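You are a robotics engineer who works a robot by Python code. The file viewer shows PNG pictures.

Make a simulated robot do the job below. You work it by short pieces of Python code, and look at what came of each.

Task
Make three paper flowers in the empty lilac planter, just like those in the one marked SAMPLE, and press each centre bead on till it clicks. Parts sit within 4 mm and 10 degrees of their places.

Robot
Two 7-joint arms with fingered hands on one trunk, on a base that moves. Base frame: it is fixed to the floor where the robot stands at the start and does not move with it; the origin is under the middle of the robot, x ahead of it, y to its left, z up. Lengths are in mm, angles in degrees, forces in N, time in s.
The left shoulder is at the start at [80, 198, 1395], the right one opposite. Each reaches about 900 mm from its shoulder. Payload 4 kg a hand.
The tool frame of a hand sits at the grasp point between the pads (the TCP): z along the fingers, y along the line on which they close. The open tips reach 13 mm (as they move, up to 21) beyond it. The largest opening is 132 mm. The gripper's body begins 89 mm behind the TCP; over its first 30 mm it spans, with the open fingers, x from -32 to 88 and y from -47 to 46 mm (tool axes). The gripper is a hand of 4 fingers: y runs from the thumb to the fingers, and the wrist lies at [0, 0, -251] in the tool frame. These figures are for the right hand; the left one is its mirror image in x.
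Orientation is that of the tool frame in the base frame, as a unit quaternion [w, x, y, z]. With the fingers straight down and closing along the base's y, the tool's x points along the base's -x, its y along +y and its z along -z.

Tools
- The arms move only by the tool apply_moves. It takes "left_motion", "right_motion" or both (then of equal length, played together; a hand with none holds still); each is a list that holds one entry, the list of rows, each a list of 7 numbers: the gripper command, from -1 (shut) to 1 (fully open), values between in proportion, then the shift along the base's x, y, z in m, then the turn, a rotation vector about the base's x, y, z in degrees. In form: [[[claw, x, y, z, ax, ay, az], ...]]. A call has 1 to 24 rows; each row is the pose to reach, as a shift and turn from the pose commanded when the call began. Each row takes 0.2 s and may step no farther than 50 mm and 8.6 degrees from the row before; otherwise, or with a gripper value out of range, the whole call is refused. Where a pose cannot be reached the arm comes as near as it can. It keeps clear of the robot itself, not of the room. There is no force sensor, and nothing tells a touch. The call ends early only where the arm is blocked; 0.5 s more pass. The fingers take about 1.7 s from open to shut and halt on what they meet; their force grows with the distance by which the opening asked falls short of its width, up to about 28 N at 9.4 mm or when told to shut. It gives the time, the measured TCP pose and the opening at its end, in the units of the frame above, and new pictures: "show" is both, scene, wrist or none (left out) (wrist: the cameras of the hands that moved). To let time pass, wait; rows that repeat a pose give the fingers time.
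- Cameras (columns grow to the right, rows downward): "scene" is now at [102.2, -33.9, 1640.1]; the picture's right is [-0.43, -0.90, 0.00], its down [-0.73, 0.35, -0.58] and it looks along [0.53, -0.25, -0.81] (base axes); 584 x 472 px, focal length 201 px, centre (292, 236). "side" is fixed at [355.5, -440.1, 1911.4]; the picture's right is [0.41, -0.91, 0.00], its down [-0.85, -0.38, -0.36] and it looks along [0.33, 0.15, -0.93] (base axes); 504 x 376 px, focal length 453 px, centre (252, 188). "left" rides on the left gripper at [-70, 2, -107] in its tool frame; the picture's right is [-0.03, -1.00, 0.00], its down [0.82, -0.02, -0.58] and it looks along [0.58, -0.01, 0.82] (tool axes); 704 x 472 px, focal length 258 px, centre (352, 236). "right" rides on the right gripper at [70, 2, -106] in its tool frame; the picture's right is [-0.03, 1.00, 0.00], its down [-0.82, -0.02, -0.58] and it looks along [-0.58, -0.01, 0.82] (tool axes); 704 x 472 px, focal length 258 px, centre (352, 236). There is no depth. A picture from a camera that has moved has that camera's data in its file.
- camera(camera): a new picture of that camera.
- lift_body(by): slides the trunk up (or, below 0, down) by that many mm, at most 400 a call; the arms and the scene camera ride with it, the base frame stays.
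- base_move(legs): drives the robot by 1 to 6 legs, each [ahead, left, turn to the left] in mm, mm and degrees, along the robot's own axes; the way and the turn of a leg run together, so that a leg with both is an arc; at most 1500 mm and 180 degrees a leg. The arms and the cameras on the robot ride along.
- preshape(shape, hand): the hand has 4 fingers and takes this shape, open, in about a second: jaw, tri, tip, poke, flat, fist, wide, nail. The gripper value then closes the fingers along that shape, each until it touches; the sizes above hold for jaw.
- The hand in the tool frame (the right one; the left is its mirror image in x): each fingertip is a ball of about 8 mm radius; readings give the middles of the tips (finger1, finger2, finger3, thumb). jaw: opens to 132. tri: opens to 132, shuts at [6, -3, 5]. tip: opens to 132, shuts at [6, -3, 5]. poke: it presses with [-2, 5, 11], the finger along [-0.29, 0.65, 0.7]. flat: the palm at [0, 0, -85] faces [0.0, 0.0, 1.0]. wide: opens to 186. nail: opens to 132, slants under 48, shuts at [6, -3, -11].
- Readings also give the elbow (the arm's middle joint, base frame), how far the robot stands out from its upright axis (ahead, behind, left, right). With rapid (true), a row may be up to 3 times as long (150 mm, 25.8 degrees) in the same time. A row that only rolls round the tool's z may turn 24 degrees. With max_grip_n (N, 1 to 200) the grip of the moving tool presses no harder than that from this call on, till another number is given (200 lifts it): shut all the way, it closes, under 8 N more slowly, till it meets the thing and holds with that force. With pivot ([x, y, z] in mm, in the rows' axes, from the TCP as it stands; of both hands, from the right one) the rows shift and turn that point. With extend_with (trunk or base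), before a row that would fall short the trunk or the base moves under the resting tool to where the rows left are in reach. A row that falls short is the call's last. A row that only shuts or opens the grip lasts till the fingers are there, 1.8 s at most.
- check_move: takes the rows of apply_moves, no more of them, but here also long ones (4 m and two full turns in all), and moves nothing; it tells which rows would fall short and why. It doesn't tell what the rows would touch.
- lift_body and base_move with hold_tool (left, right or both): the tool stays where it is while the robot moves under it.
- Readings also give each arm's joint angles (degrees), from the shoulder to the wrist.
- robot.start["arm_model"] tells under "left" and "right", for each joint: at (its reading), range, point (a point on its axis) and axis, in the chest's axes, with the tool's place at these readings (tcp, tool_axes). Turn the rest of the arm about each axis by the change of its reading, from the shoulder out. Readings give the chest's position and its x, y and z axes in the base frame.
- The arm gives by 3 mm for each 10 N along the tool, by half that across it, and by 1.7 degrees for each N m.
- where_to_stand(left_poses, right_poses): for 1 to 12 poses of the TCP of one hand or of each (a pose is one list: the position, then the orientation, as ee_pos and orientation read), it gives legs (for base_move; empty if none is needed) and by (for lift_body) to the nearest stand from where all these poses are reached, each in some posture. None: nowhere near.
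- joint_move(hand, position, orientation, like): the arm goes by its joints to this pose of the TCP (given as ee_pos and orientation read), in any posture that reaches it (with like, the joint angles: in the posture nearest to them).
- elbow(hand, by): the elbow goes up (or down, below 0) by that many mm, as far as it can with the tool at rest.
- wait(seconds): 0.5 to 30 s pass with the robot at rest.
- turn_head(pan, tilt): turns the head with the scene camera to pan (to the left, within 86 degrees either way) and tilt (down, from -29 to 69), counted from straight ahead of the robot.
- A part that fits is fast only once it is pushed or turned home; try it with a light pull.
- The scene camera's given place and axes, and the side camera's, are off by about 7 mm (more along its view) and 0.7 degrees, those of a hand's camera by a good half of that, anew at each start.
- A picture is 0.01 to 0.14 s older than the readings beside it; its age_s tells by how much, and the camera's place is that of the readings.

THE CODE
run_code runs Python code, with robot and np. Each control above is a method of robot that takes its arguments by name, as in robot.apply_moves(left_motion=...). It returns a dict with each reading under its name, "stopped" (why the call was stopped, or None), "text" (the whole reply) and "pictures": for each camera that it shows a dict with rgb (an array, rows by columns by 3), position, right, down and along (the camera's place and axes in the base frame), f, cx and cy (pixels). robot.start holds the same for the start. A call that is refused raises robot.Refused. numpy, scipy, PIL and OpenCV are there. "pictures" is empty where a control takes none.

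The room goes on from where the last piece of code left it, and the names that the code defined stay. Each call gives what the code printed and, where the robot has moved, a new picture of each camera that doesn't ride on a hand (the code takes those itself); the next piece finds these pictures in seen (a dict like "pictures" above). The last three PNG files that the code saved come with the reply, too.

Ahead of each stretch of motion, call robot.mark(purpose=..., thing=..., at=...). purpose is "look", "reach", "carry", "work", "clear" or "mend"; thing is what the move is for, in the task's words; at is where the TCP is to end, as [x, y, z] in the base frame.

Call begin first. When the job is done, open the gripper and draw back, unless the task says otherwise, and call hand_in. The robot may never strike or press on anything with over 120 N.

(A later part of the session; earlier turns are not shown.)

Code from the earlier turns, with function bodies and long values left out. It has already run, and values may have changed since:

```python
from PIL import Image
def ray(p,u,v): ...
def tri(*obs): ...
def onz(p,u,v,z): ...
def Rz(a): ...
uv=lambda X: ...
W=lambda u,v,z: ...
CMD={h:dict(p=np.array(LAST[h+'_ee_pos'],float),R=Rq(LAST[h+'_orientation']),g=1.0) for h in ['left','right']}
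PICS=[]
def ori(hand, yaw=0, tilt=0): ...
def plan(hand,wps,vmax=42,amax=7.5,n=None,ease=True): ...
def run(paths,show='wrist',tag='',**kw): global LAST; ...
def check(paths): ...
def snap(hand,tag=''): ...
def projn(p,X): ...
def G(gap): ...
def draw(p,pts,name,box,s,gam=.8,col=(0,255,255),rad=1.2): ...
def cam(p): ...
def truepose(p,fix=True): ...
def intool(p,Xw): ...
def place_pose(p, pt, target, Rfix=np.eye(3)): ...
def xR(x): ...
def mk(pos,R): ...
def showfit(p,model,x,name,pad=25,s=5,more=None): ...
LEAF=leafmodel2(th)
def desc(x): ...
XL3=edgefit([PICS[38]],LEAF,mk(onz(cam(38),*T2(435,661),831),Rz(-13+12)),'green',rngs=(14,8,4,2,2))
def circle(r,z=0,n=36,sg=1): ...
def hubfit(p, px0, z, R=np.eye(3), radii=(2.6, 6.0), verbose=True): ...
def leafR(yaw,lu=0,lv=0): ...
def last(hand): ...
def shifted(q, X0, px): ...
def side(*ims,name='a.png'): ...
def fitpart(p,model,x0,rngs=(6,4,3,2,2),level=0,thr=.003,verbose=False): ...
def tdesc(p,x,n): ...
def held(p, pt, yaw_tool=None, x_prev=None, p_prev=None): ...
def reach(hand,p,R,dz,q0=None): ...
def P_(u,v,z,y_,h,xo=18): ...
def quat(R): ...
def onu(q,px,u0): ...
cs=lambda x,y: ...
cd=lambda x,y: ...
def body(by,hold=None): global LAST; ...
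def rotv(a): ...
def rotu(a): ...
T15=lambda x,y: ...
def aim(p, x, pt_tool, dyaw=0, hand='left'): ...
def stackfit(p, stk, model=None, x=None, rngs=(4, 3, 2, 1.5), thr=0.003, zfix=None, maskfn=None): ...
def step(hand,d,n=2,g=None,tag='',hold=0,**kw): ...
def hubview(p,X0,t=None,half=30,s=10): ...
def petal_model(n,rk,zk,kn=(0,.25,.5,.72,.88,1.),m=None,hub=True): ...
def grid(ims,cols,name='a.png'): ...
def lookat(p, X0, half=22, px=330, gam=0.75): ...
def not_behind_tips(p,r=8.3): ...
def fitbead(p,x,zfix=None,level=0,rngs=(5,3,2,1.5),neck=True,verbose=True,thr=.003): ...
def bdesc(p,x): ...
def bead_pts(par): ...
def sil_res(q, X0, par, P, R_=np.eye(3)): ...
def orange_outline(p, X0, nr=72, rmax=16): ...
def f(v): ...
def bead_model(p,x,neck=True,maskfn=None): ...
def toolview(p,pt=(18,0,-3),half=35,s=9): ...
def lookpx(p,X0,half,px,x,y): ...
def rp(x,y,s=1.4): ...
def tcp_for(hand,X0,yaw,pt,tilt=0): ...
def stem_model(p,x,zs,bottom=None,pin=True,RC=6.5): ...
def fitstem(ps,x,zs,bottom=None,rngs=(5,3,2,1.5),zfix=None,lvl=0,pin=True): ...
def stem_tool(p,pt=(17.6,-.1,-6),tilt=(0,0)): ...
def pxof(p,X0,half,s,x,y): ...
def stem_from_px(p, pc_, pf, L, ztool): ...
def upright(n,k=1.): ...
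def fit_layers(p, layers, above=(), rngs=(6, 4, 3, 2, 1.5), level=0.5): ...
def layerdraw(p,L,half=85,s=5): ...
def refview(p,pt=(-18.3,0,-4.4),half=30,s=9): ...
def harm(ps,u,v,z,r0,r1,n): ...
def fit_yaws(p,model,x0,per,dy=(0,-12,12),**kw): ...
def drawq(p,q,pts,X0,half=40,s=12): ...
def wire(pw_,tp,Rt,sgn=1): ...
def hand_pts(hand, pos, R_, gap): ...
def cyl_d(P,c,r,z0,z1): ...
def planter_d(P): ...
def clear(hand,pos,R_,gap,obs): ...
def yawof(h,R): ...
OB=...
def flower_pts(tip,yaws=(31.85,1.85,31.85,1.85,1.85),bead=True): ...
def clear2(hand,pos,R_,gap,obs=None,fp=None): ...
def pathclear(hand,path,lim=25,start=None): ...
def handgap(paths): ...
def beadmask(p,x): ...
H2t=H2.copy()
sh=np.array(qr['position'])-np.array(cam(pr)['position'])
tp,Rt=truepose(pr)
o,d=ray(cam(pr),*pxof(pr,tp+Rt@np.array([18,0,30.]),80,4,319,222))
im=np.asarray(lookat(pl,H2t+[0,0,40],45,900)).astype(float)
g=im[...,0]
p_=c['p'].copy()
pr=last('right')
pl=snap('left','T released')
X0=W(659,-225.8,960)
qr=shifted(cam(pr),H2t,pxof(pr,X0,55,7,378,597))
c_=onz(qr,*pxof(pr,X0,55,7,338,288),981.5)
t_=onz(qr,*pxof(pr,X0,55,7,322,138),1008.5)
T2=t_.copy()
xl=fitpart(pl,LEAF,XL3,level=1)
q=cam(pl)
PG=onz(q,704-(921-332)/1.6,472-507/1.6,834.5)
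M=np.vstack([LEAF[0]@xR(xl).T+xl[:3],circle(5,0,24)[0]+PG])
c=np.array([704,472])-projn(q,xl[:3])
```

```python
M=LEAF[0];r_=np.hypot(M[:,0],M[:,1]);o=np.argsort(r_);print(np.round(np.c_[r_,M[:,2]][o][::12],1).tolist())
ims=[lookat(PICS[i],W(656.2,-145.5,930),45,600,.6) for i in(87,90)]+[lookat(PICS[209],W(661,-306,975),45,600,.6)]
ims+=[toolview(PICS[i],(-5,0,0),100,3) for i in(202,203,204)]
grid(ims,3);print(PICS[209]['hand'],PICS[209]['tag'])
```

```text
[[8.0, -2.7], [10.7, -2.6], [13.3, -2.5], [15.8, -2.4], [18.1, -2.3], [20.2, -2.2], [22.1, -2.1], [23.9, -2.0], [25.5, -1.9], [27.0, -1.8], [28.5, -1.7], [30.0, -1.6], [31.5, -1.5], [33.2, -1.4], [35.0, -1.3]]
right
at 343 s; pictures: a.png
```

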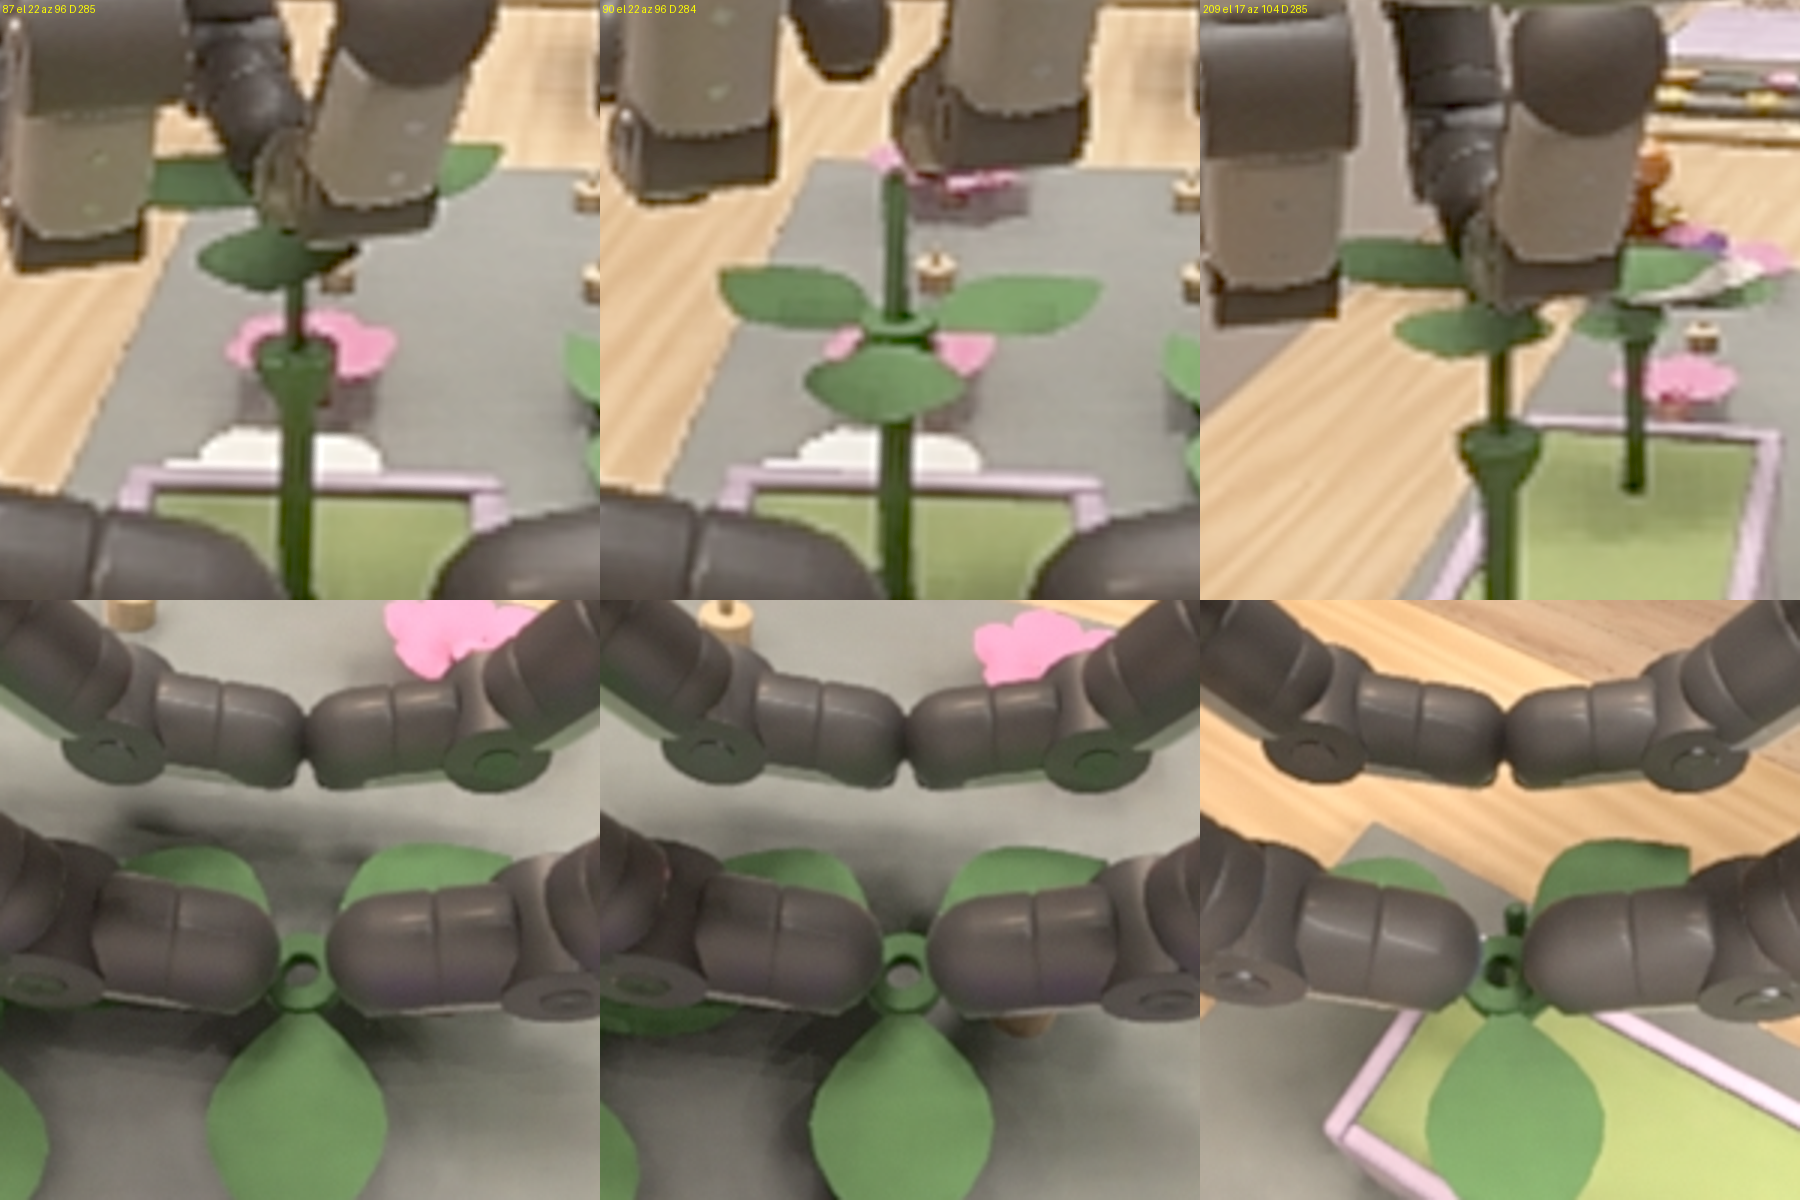

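```python
OB['stem2']=(T2*[1,1,0],7,877,1012);OB['peg']=(PG*[1,1,0],6.1,827,834.5);OB['peg2']=(W(798,-44.5,0),6.1,827,838);OB['purpL']=(W(797,34,0),31,830,848);OB['pinkM']=(W(640.5,34,0),24,830,848)
pos,Rg=tcp_for('left',xl[:3],262,(-19,0,-4.5),3);print(uv(pos),reach('left',pos,Rg,0),{k:v for k,v in clear2('left',pos,Rg,13).items() if v<25})
pL=plan('left',[(pos+W(0,3,45),ori('left',255,6),G(14)),(pos+[0,0,15],Rg,G(13))],vmax=30)
PRV=W(768,-352,1012);RRV=ori('right',131,14)
pR=plan('right',[(W(700,-262,1030),ori('right',136,6)),(PRV,RRV,G(24))],vmax=40)
pathclear('left',pL);pathclear('right',pR);handgap({'left':pL,'right':pR});r=check({'left':pL,'right':pR})
p2,R2=tcp_for('left',T2+[0,0,-20],268,(-19,0,-4.5),3);print(reach('left',p2,R2,0),reach('left',p2+[0,0,45],R2,0))
P,r1=hand_pts('left',p2,R2,47);Q,r2=hand_pts('right',PRV,RRV,24);print((np.linalg.norm(P[:,None]-Q[None],axis=2)-r1[:,None]-r2[None]).min(),clear2('left',p2,R2,24,{}))
```

```text
[741.8 -49.6 828.3] (0.0, [-14.0, 17.0, 20.0, 52.0, 149.0, 107.0, -29.0]) {'peg': 4.3, 'peg2': 3.2}
left {'peg': (13.3, 5), 'peg2': (14.4, 5)}
right {'stem2': (6.0, 0.25)}
hand gap [126, 133, 150, 178, 211, 226]
6 rows: every row is in reach
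left fingertips at the last pose, as now bent (base frame): [[702.0, -190.0, 856.0], [689.0, -224.0, 858.0], [722.0, -237.0, 858.0], [735.0, -203.0, 855.0]]
right fingertips at the last pose, as now bent (base frame): [[662.0, -544.0, 1021.0], [645.0, -513.0, 1030.0], [681.0, -495.0, 1030.0], [698.0, -526.0, 1021.0]]
(0.0, [-40.0, 15.0, 34.0, 64.0, 125.0, 144.0, -19.0]) (0.0, [-40.0, 14.0, 43.0, 60.0, 117.0, 155.0, -27.0])
58.51516158208888 {'planter': 103.9, 'f1': 74.7, 'f3': 24.2}
at 343 s; pictures: scene, side
```

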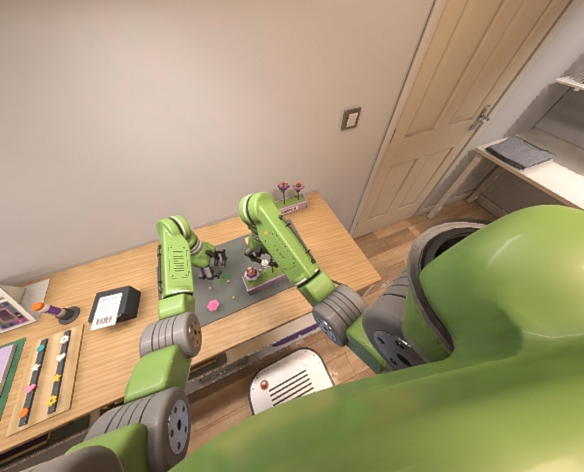

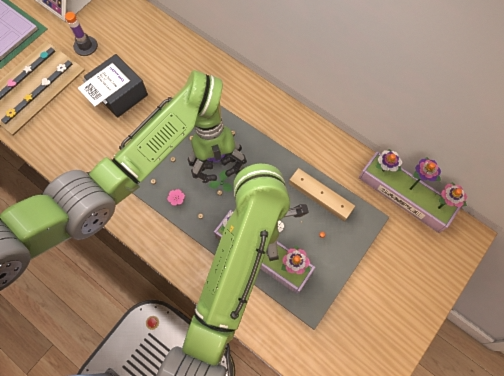

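```python
pR=plan('right',[(W(655,-222,1028),ori('right',139,1)),(W(705,-270,1030),ori('right',136,6)),(PRV,RRV,G(24))],vmax=42)
pathclear('right',pR)
robot.mark(purpose='reach',thing='leaves for the tall flower',at=pos.tolist())
r=run({'left':pL,'right':pR},tag='l3 hover')
pl=last('left');pr=last('right')
xl=fitpart(pl,LEAF,xl,level=1);print(tdesc(pl,xl,3))
Hh=hubfit(pl,projn(cam(pl),xl[:3]),831.3);print(np.round(intool(pl,Hh),1))
side(showfit(pl,LEAF,xl,None,35,4),lookat(pr,T2-[0,0,15],35,700))
```

```text
right {'stem2': (7.7, 0.25)}
left t 344.8 uvz [743.1 -49.7 847.7] err [ 1.3 -0.1  4.4] rot [-0.11, -0.3, -0.44] gap 12.5 q [-14.0, 15.7, 20.6, 56.3, 146.4, 112.1, -31.3] chest 1396.4
right t 344.8 uvz [ 769.7 -356.4 1014.5] err [ 1.7 -4.4  2.5] rot [0.07, 0.03, 0.13] gap 24.2 q [9.3, 19.7, 58.5, 22.5, 132.2, 144.5, -104.7] chest 1396.4
tool [-21.9, 2.4, 11.9] tilt x,y [2.8, -0.4] petal from tool x -2.2 | hub [744.5 -28.4 832.4] lean u,v [0.2, 0.2] yaw 23.9
hubfit [744.4 -28.5 831.3] edge offs px [0.09, -0.7] med 0.1 n 72
[-21.9   2.5  13.1]
at 345 s; pictures: scene, side, a.png
```

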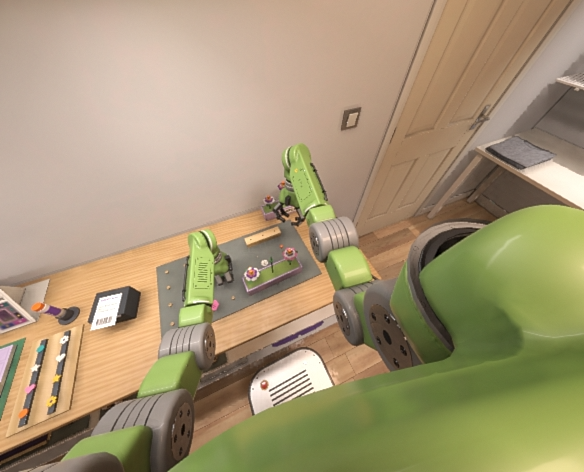

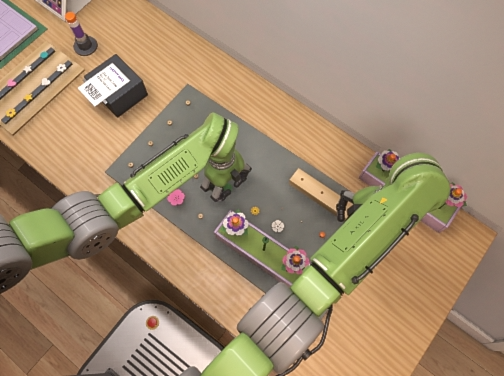

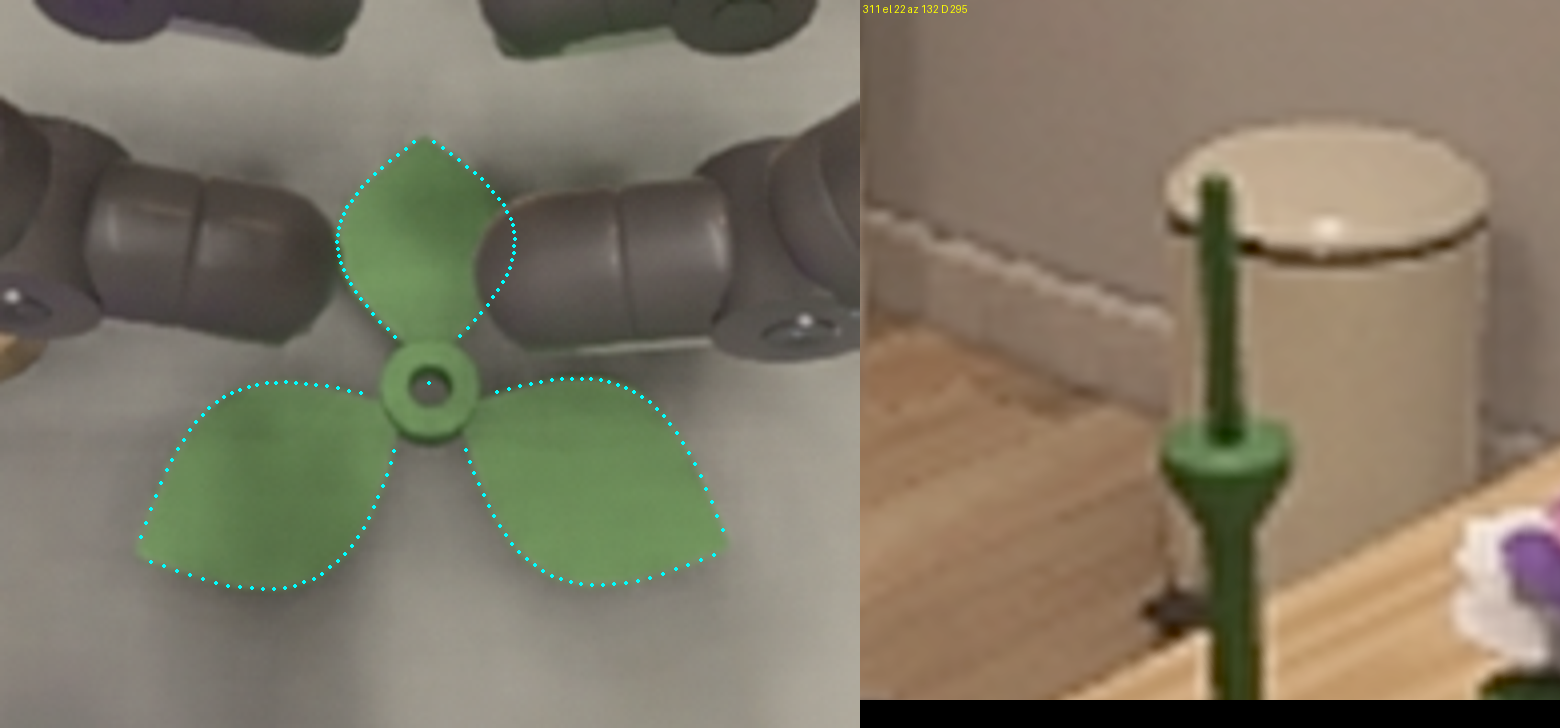

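```python
def fitleaf(p,x,rngs=(5,3,2,1.5),level=.3):
    x=np.array(x)
    for rng in rngs:
        M=LEAF[0]@xR(x).T+x[:3];k=not_behind_tips(p,10)(M)
        tp,Rt=truepose(p);Mt=(M-tp)@Rt;q=cam(p);o=Rt.T@(q['position']-tp);s_=(-11-o[2])/(Mt[:,2]-o[2]);X=o+(Mt-o)*s_[:,None]
        k&=~((np.abs(np.abs(X[:,0])-18)<10)&(np.abs(X[:,1])>np.abs(p['tips'][:,1]).min()-2))
        x=fitpart(p,(LEAF[0][k],LEAF[1][k]),x,rngs=(rng,),level=level)
    return x
for i in(79,80,81,200,201,202,203,204,208,210):
    p=PICS[i];tp,Rt=truepose(p);z=-Rt[:,2];a=-Rt[:,0]
    best=None
    for dy in(0,6,-6):
        x_=fitleaf(p,mk(tp+Rt@[-18.3,0,-4.4],np.c_[a,np.cross(z,a),z]@Rz(dy)))
        if best is None or np.linalg.norm(intool(p,x_[:3])-[-18.3,0,-4.4])<np.linalg.norm(intool(p,best[:3])-[-18.3,0,-4.4]): best=x_
    print(i,p['tag'],tdesc(p,best,6),np.round(intool(p,hubfit(p,projn(cam(p),best[:3]),best[2],radii=(2.6,),verbose=False)),1))
xl=fitleaf(pl,xl);print(tdesc(pl,xl,3))
grid([refview(PICS[i]) for i in(79,80,81,201,202,203)],3)
```

```text
79 l1d down tool [-17.9, 0.2, -5.4] tilt x,y [-0.9, 0.3] petal from tool x -0.1 | hub [735.1  24.9 838.6] lean u,v [9.9, -10.5] yaw 40.1 [-18.3   0.3  -5.3]
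80 l1d close tool [-19.1, -0.1, -5.8] tilt x,y [0.5, -0.4] petal from tool x -0.7 | hub [735.4  23.6 838.7] lean u,v [9.1, -12.0] yaw 40.3 [-19.5   0.1  -5.8]
81 l1d lift tool [-19.0, -0.3, -5.8] tilt x,y [1.5, 0.6] petal from tool x -1.0 | hub [736.7  21.6 849. ] lean u,v [8.1, -11.8] yaw 40.5 [-19.6  -0.1  -5.7]
200 l2 down tool [-19.2, 0.1, -3.2] tilt x,y [-1.3, -5.8] petal from tool x 0.3 | hub [727.1  13.6 835.7] lean u,v [13.5, -11.6] yaw 12.0 [-19.6   0.3  -3.2]
201 l2 down2 tool [-19.0, -0.7, -4.1] tilt x,y [-1.1, -6.0] petal from tool x 0.8 | hub [728.   14.5 835.8] lean u,v [13.3, -11.9] yaw 11.4 [-19.5  -0.5  -4.1]
202 l2 close tool [-17.7, 0.4, -4.1] tilt x,y [-1.1, -5.5] petal from tool x 0.6 | hub [727.   14.  836.1] lean u,v [13.0, -11.7] yaw 11.3 [-18.2   0.7  -4.2]
203 l2 lift tool [-17.8, 0.9, -4.0] tilt x,y [-0.2, -2.0] petal from tool x -0.8 | hub [726.8  15.9 843.2] lean u,v [11.7, -8.5] yaw 12.6 [-18.2   1.1  -4.1]
204 l2 beside tool [-18.3, 0.4, -4.9] tilt x,y [0.4, -1.9] petal from tool x -6.0 | hub [ 672.1 -300.9  986.6] lean u,v [-0.7, -0.4] yaw 37.0 [-18.7   0.7  -4.9]
208 l2 enter tool [-17.6, 0.6, -3.3] tilt x,y [-0.8, -1.3] petal from tool x -6.6 | hub [ 661.9 -305.3  976.5] lean u,v [-0.5, -0.6] yaw 32.2 [-17.8   0.8  -3.2]
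210 l2 low tool [-17.6, 0.6, -3.1] tilt x,y [-1.2, -1.3] petal from tool x -6.6 | hub [ 661.9 -304.3  959.2] lean u,v [-0.1, -0.4] yaw 32.2 [-17.6   0.9  -3.1]
tool [-21.9, 2.4, 11.9] tilt x,y [2.9, -0.4] petal from tool x -2.2 | hub [744.5 -28.4 832.5] lean u,v [0.1, 0.1] yaw 23.9
at 345 s; pictures: a.png
```

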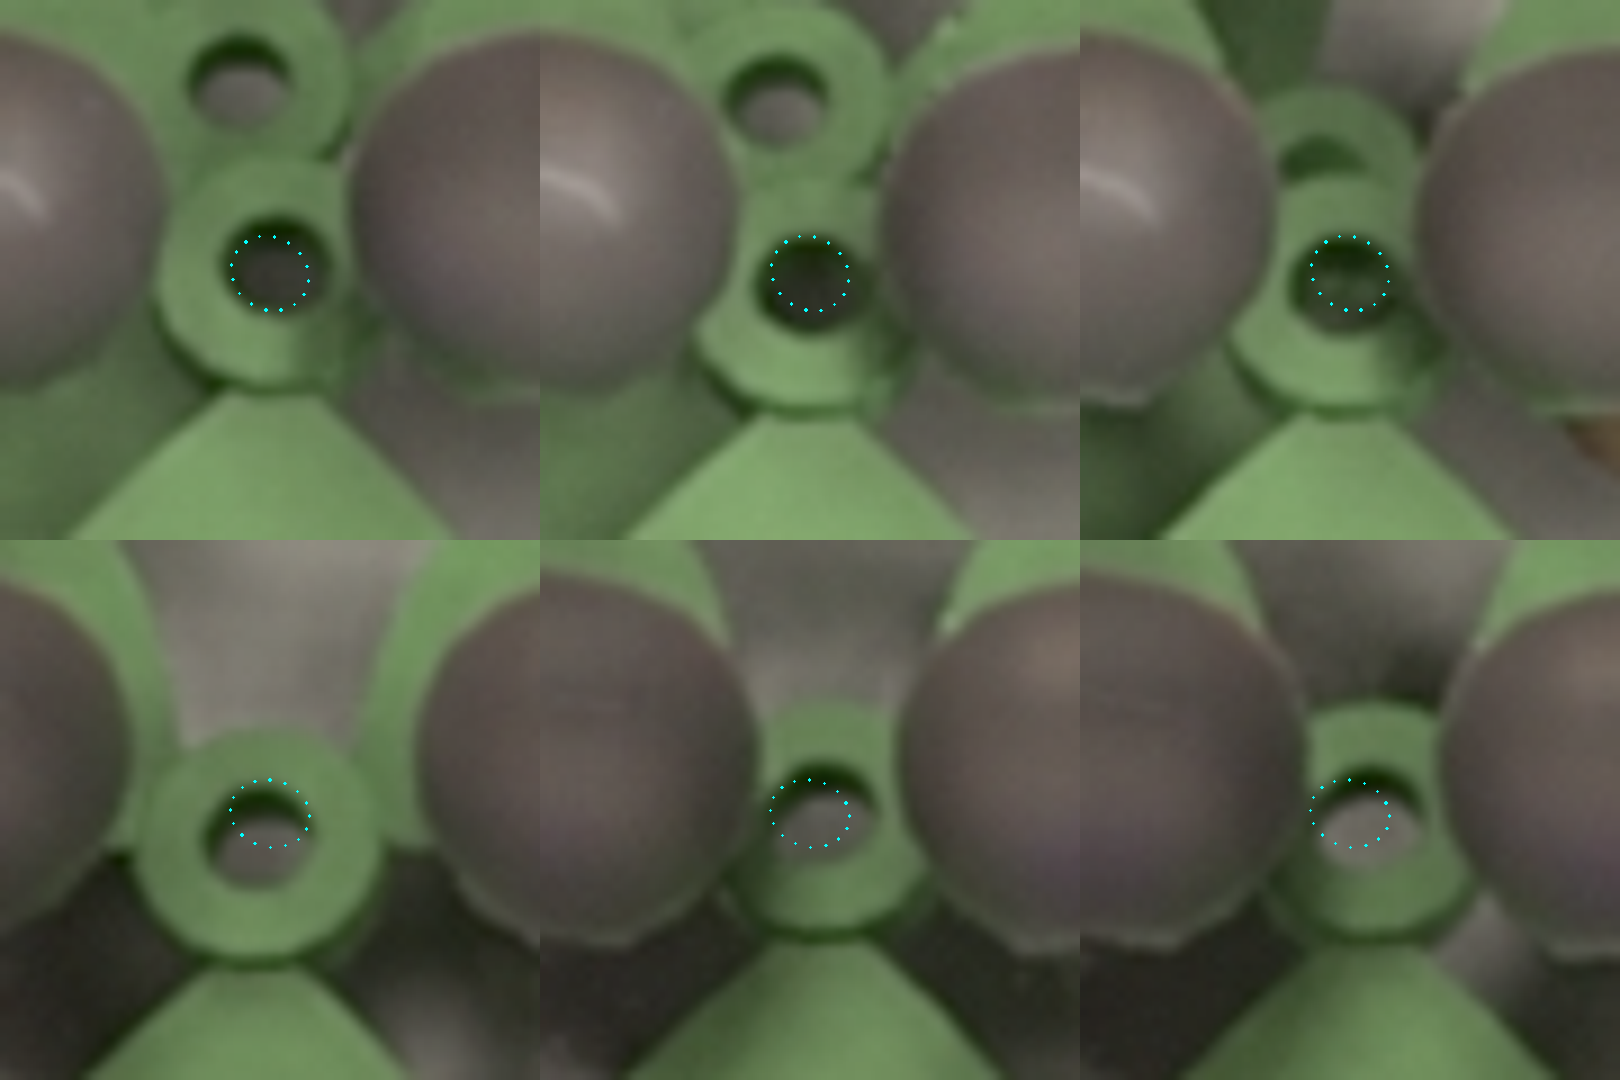

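```python
pos,Rg=aim(pl,xl,(-18.8,0,-4.3),0);print(uv(pos-CMD['left']['p']))
r=run({'left':plan('left',[(pos+[0,0,7],Rg),(pos,Rg)],n=3,ease=False)},tag='l3 down')
pl=last('left');xl=fitleaf(pl,xl);print(tdesc(pl,xl,3),pl['tips'].tolist())
side(showfit(pl,LEAF,xl,None,45,4),refview(pl,(-18.8,0,-4.3)))
```

```text
[ -2.    2.6 -16.4]
left t 346.3 uvz [739.8 -47.  830.5] err [-0.   0.   3.5] rot [-0.11, -0.3, -0.44] gap 12.5 q [-13.8, 15.8, 18.8, 55.6, 148.0, 108.8, -30.0] chest 1396.4
tool [-18.3, -1.9, -4.2] tilt x,y [2.8, 0.2] petal from tool x -2.3 | hub [745.9 -29.1 832.8] lean u,v [-0.6, 0.3] yaw 24.0 [[-18.2, 13.9, -10.7], [18.4, 15.2, -10.5], [18.2, -13.9, -11.5], [-17.9, -14.9, -11.1]]
at 346 s; pictures: scene, side, a.png
```

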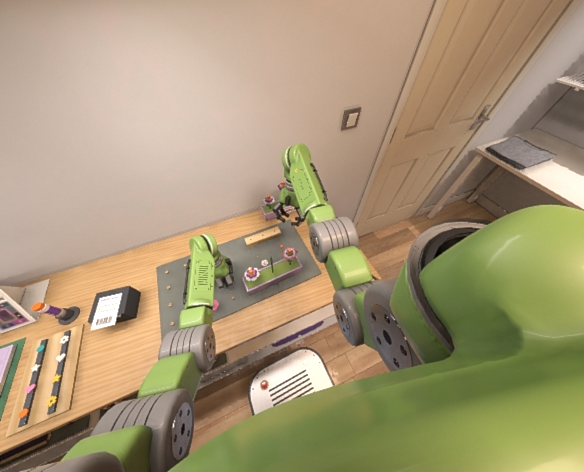

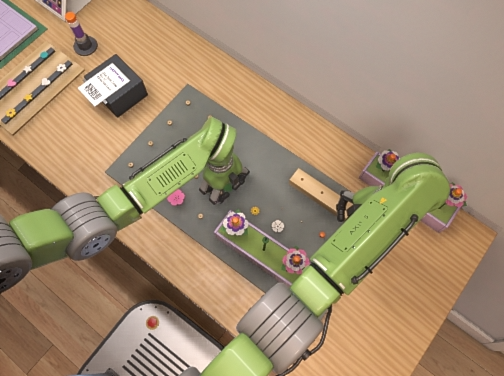

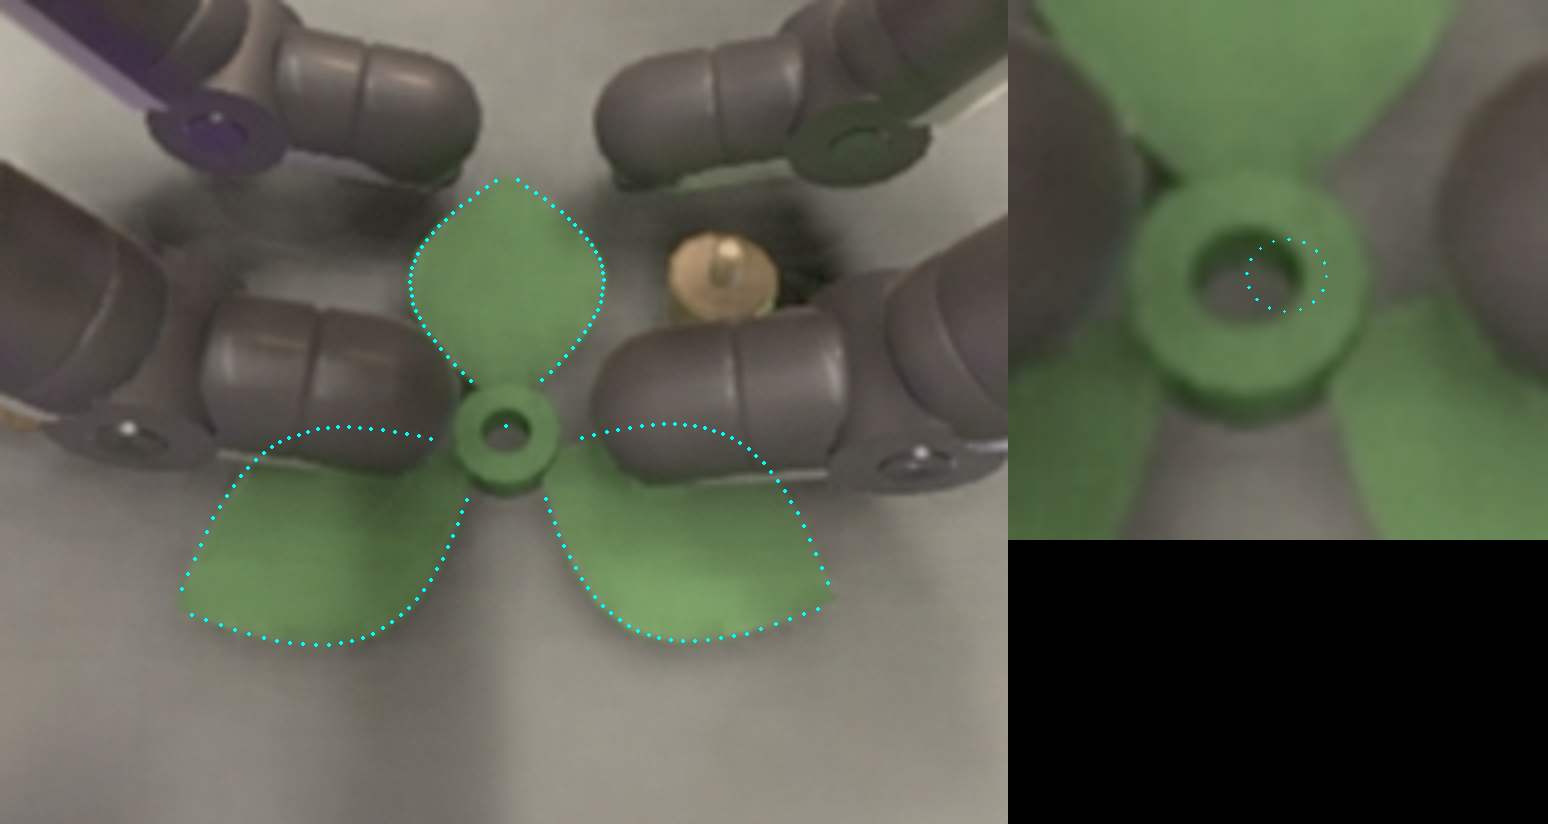

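```python
pos,Rg=aim(pl,xl,(-18.7,-.4,-4.9),0);print(uv(pos-CMD['left']['p']))
r=run({'left':[(pos,Rg,G(13))]+[(pos,Rg,-1)]*3},tag='l3 close',max_grip_n=2.5)
pl=last('left');xl=fitleaf(pl,xl);print(tdesc(pl,xl,3),pl['tips'].tolist())
side(showfit(pl,LEAF,xl,None,45,4),refview(pl,(-18.8,0,-4.3)))
```

```text
[ 1.4 -0.6 -0.7]
left t 347.6 uvz [741.1 -46.5 830.1] err [-0.1  1.1  3.8] rot [-0.11, -0.3, -0.44] gap 2.6 q [-13.8, 16.2, 18.5, 55.3, 148.2, 108.5, -29.8] chest 1396.4
tool [-18.6, -0.3, -4.6] tilt x,y [2.3, -0.3] petal from tool x -2.7 | hub [744.  -27.6 831.2] lean u,v [0.1, 0.7] yaw 24.4 [[-17.8, 10.7, -9.7], [17.5, 7.3, -12.0], [18.2, -6.1, -10.5], [-17.6, -10.8, -10.0]]
at 348 s; pictures: scene, side, a.png
```

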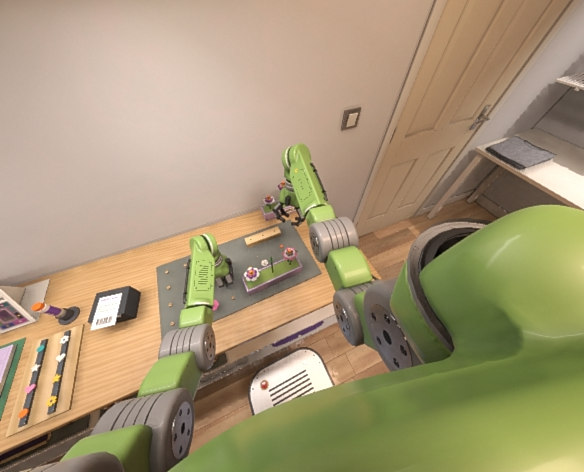

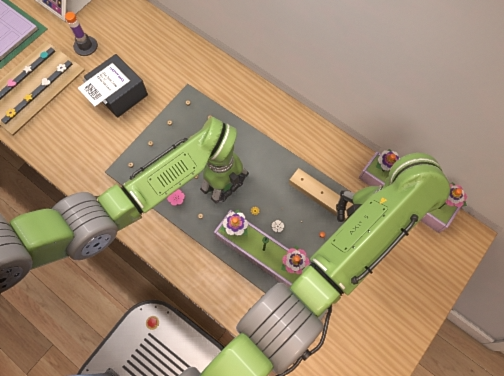

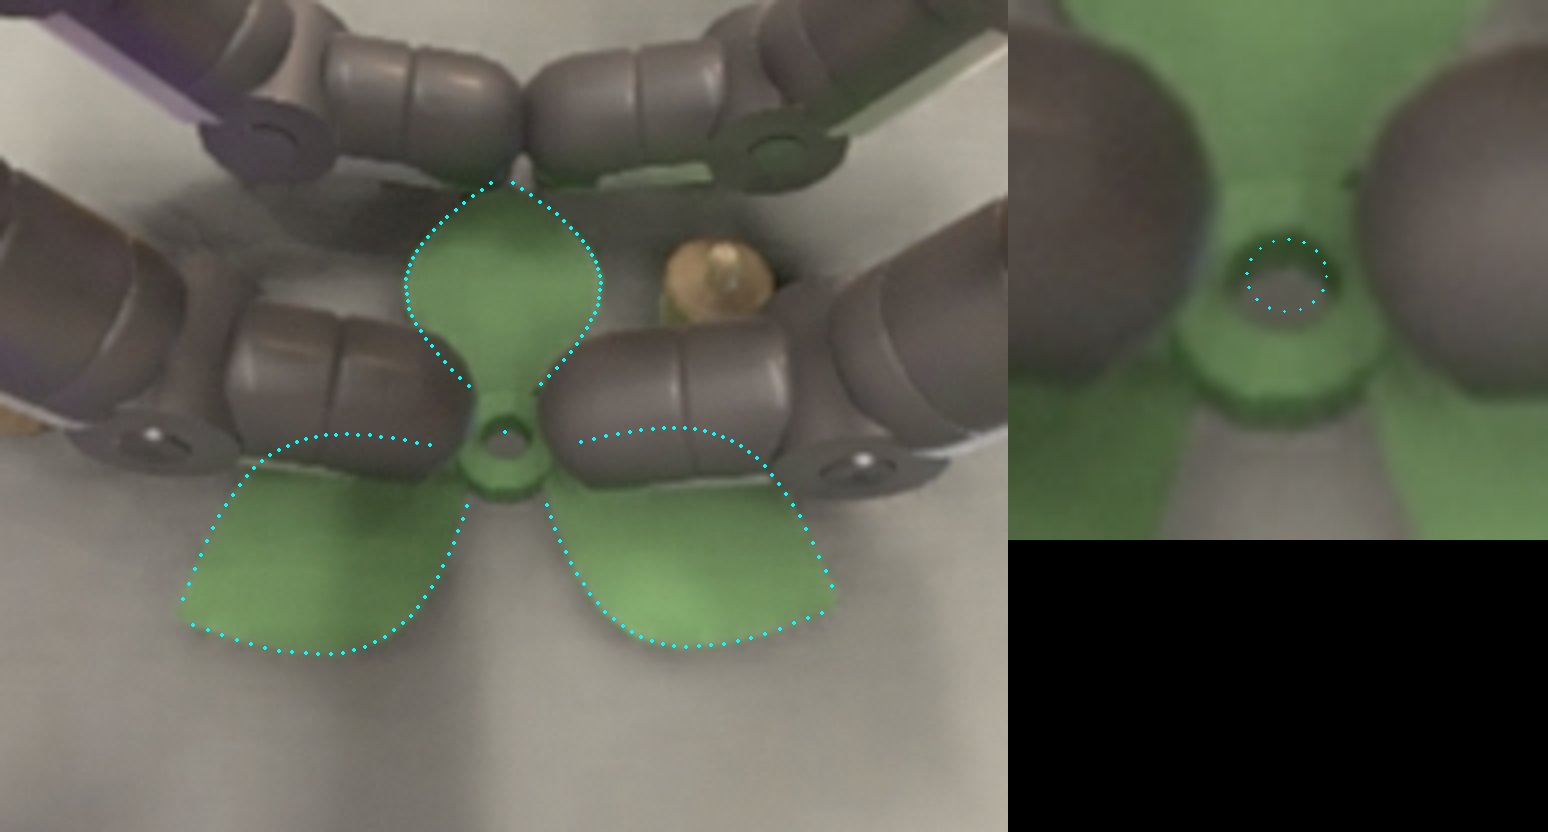

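```python
c=CMD['left'];p0=pl;x0=xl
robot.mark(purpose='carry',thing='leaves for the tall flower',at=(T2-[0,0,25]).tolist())
r=run({'left':[(c['p']+[0,0,z],c['R'],-1) for z in(3,8,16)]},tag='l3 lift')
pl=last('left');xl=fitleaf(pl,held(pl,None,x_prev=x0,p_prev=p0));print(tdesc(pl,xl,3),pl['tips'].tolist())
side(showfit(pl,LEAF,xl,None,45,4),refview(pl,(-18.8,0,-4.3)))
# tip of the stem from the two right-camera views
qa=qr;qb=cam(pr);Tt,e=tri((qa,*pxof(PICS[309],X0,55,7,322,138)),(qb,*lookpx(pr,T2-[0,0,15],35,700,355,190)));print(PICS[309]['tag'],uv(Tt),e)
```

```text
left t 349.0 uvz [741.4 -46.2 845.9] err [0.1 1.4 3.6] rot [-0.11, -0.3, -0.44] gap 2.5 q [-13.7, 14.9, 20.9, 56.9, 146.3, 112.3, -31.7] chest 1396.4
tool [-18.7, -0.3, -4.2] tilt x,y [1.7, -0.7] petal from tool x -2.8 | hub [744.4 -27.7 848.2] lean u,v [0.5, 1.3] yaw 24.5 [[-17.8, 10.7, -9.7], [17.5, 7.3, -12.0], [18.2, -6.1, -10.5], [-17.6, -10.8, -10.0]]
T released [ 654.4 -229.6 1010.8] [0.1, 0.1]
at 349 s; pictures: scene, side, a.png
```

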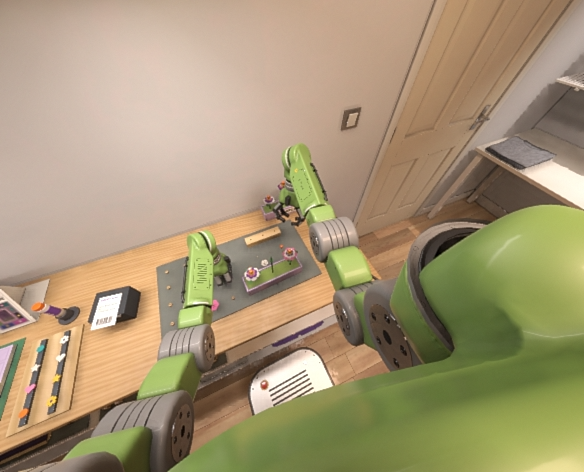

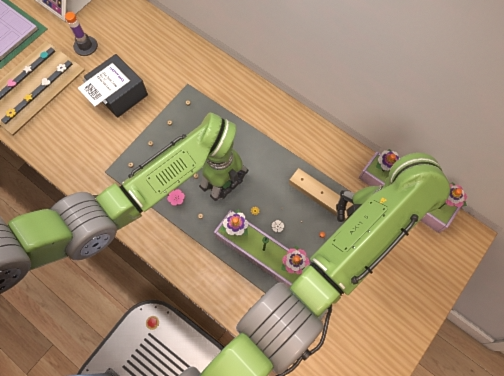

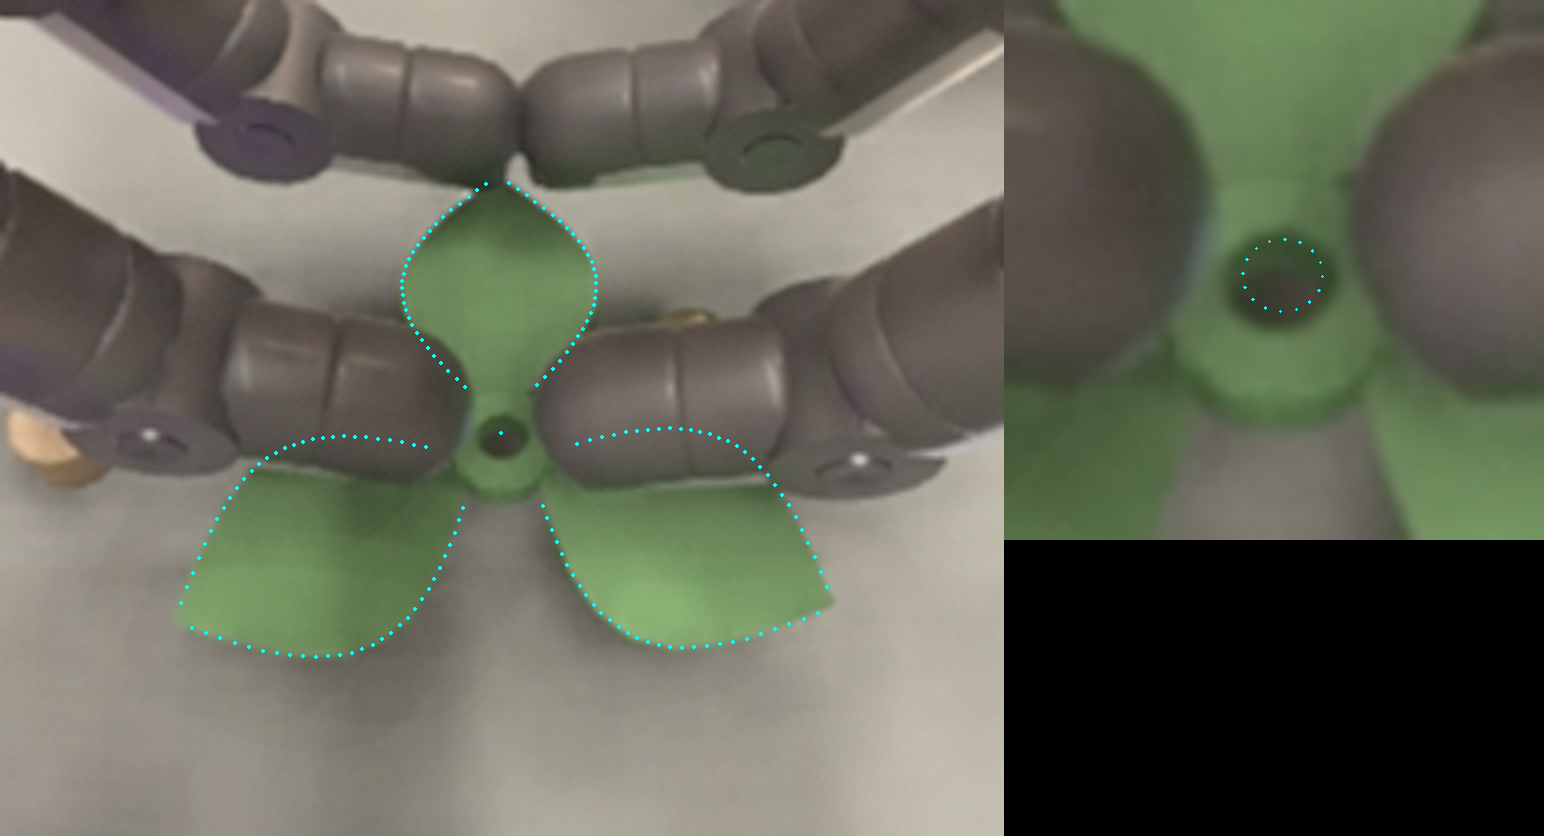

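```python
T2=W(654.2,-229.4,1009.8);p0=pl;x0=xl;c=CMD['left']
Rfix=leafR(31.85,-2,-1.5)@xR(xl).T
pos,Rg=place_pose(pl,xl[:3],T2+W(0,0,23),Rfix)
path=plan('left',[(c['p']+W(0,-5,55),None),(W(722,-125,995),Rg),(pos+W(14,30,6),Rg),(pos,Rg)],vmax=36)
pathclear('left',path);handgap({'left':path});print([np.round(uv(a[0])).tolist() for a in path])
r=run({'left':path},tag='l3 above')
pl=last('left');pr=snap('right','l3 above');xl=fitleaf(pl,held(pl,None,x_prev=x0,p_prev=p0));print(tdesc(pl,xl,3),pl['tips'].tolist())
side(hubview(pl,T2,T2,60,7),lookat(pr,T2,35,840))
```

```text
left {'stem2': (15.7, 11), 'peg': (19.3, 0.25), 'peg2': (19.9, 0.25)}
hand gap [223, 216, 205, 186, 164, 143, 123, 107, 98, 91, 86]
[[741.0, -48.0, 863.0], [741.0, -52.0, 894.0], [740.0, -62.0, 924.0], [735.0, -81.0, 953.0], [729.0, -104.0, 978.0], [721.0, -128.0, 997.0], [708.0, -152.0, 1012.0], [691.0, -179.0, 1024.0], [674.0, -208.0, 1031.0], [660.0, -236.0, 1030.0], [654.0, -249.0, 1026.0]]
left t 352.1 uvz [ 655.3 -247.7 1031. ] err [1.7 1.6 5. ] rot [0.16, -0.12, -0.29] gap 2.4 q [-42.0, 12.7, 46.7, 57.1, 113.9, 152.9, -24.6] chest 1396.8
tool [-18.6, -0.3, -4.0] tilt x,y [0.7, -0.4] petal from tool x -3.9 | hub [ 654.1 -228.2 1033.6] lean u,v [-2.0, -0.8] yaw 32.9 [[-17.8, 10.7, -9.7], [17.5, 7.3, -12.0], [18.2, -6.1, -10.5], [-17.6, -10.8, -10.0]]
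at 352 s; pictures: scene, side, a.png
```

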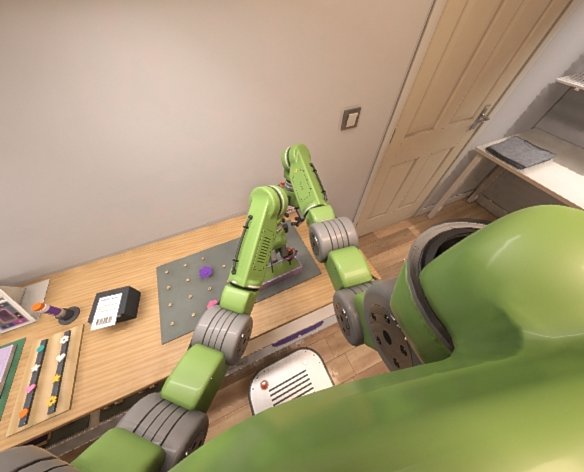

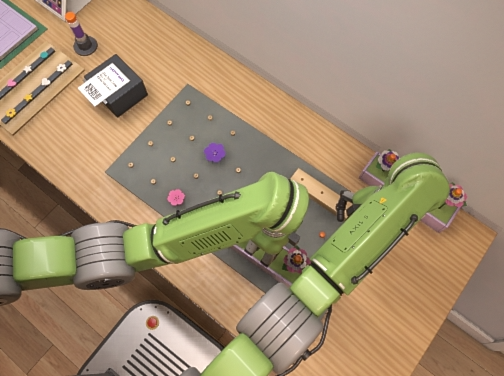

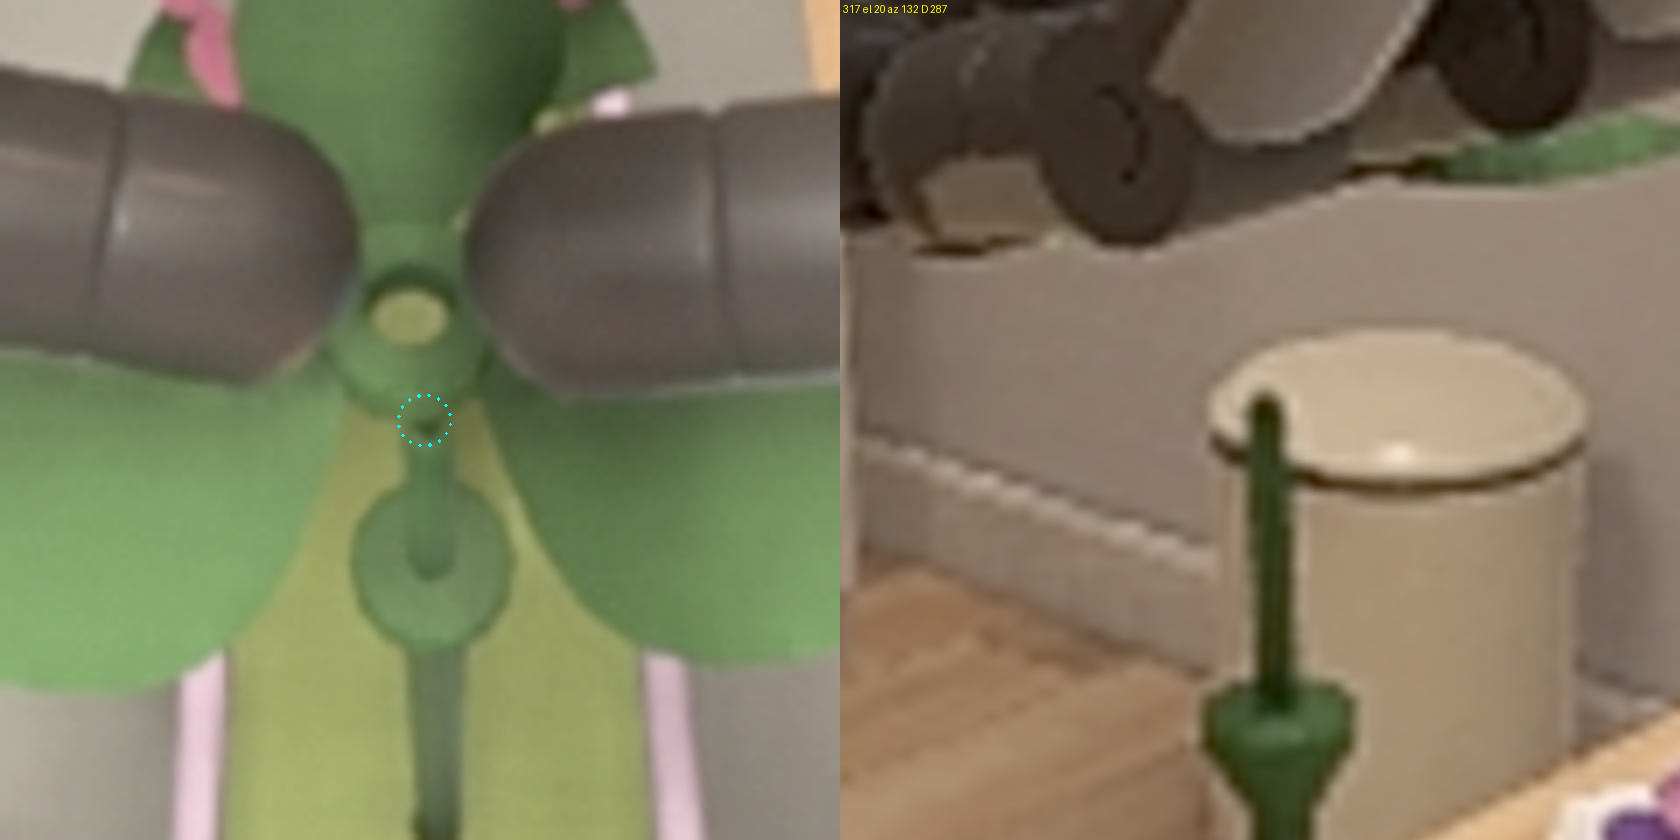

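```python
ql=cam(pl);qr2=cam(pr)
Cc,e=tri((ql,*pxof(pl,T2,60,7,432,562)),(qr2,*lookpx(pr,T2,35,840,438,712)));print('collar',uv(Cc),e)
Tt,e=tri((ql,*pxof(pl,T2,60,7,429,427)),(qr2,*lookpx(pr,T2,35,840,426,412)));print('tip',uv(Tt),e)
for z in(982,983,984): print(z,uv(onz(ql,*pxof(pl,T2,60,7,432,562),z)),uv(onz(ql,*pxof(pl,T2,60,7,429,427),z+27)))
Hh=hubfit(pl,projn(ql,xl[:3]),xl[2]-1,radii=(2.6,));print(np.round(intool(pl,Hh),2))
xs,m=fitstem([pl],mk(Cc,leafR(0,-2,-1.5)),np.arange(-95,-20,4.),lvl=.5,rngs=(3,2,1.5),pin=False,zfix=983)
```

```text
collar [ 654.7 -227.5  982.7] [0.1, 0.1]
tip [ 654.  -228.6 1010.3] [0.2, 0.2]
982 [ 654.8 -227.6  982. ] [ 653.9 -229.2 1009. ]
983 [ 654.8 -227.3  983. ] [ 653.9 -228.8 1010. ]
984 [ 654.7 -227.   984. ] [ 653.8 -228.5 1011. ]
hubfit [ 653.9 -228.3 1032.6] edge offs px [-0.02] med 0.28 n 36
[-18.5  -0.1  -3. ]
stem hub [ 654.8 -226.9  983. ] lean u,v [-1.9, -1.2] yaw 0.0 | tool [-19.76, 1.16, 46.6] tilt [1.1, -0.5] med 0.38
at 352 s; pictures: none, as the robot has not moved
```

```python
T2=W(654.0,-228.7,1010.2);p0=pl;x0=xl
r=step('left',W(.1,-.4,-15.5),n=3,tag='l3 over')
pl=last('left');pr=snap('right','l3 over');xl=fitleaf(pl,held(pl,None,x_prev=x0,p_prev=p0));print(tdesc(pl,xl,3),pl['tips'].tolist())
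side(hubview(pl,T2,T2,45,9),lookat(pr,T2,35,810))
```

```text
left t 353.2 uvz [ 653.9 -249.3 1014. ] err [0.2 0.5 3.5] rot [0.16, -0.12, -0.38] gap 2.2 q [-42.0, 13.2, 42.7, 59.2, 116.9, 149.4, -21.6] chest 1396.8
tool [-18.6, 0.0, -3.5] tilt x,y [-0.7, 4.6] petal from tool x -4.1 | hub [ 654.5 -229.4 1016.6] lean u,v [-6.9, 0.7] yaw 33.1 [[-17.4, 11.1, -9.0], [17.5, 7.3, -12.0], [18.2, -6.1, -10.5], [-17.6, -10.8, -10.0]]
at 353 s; pictures: scene, side, a.png
```

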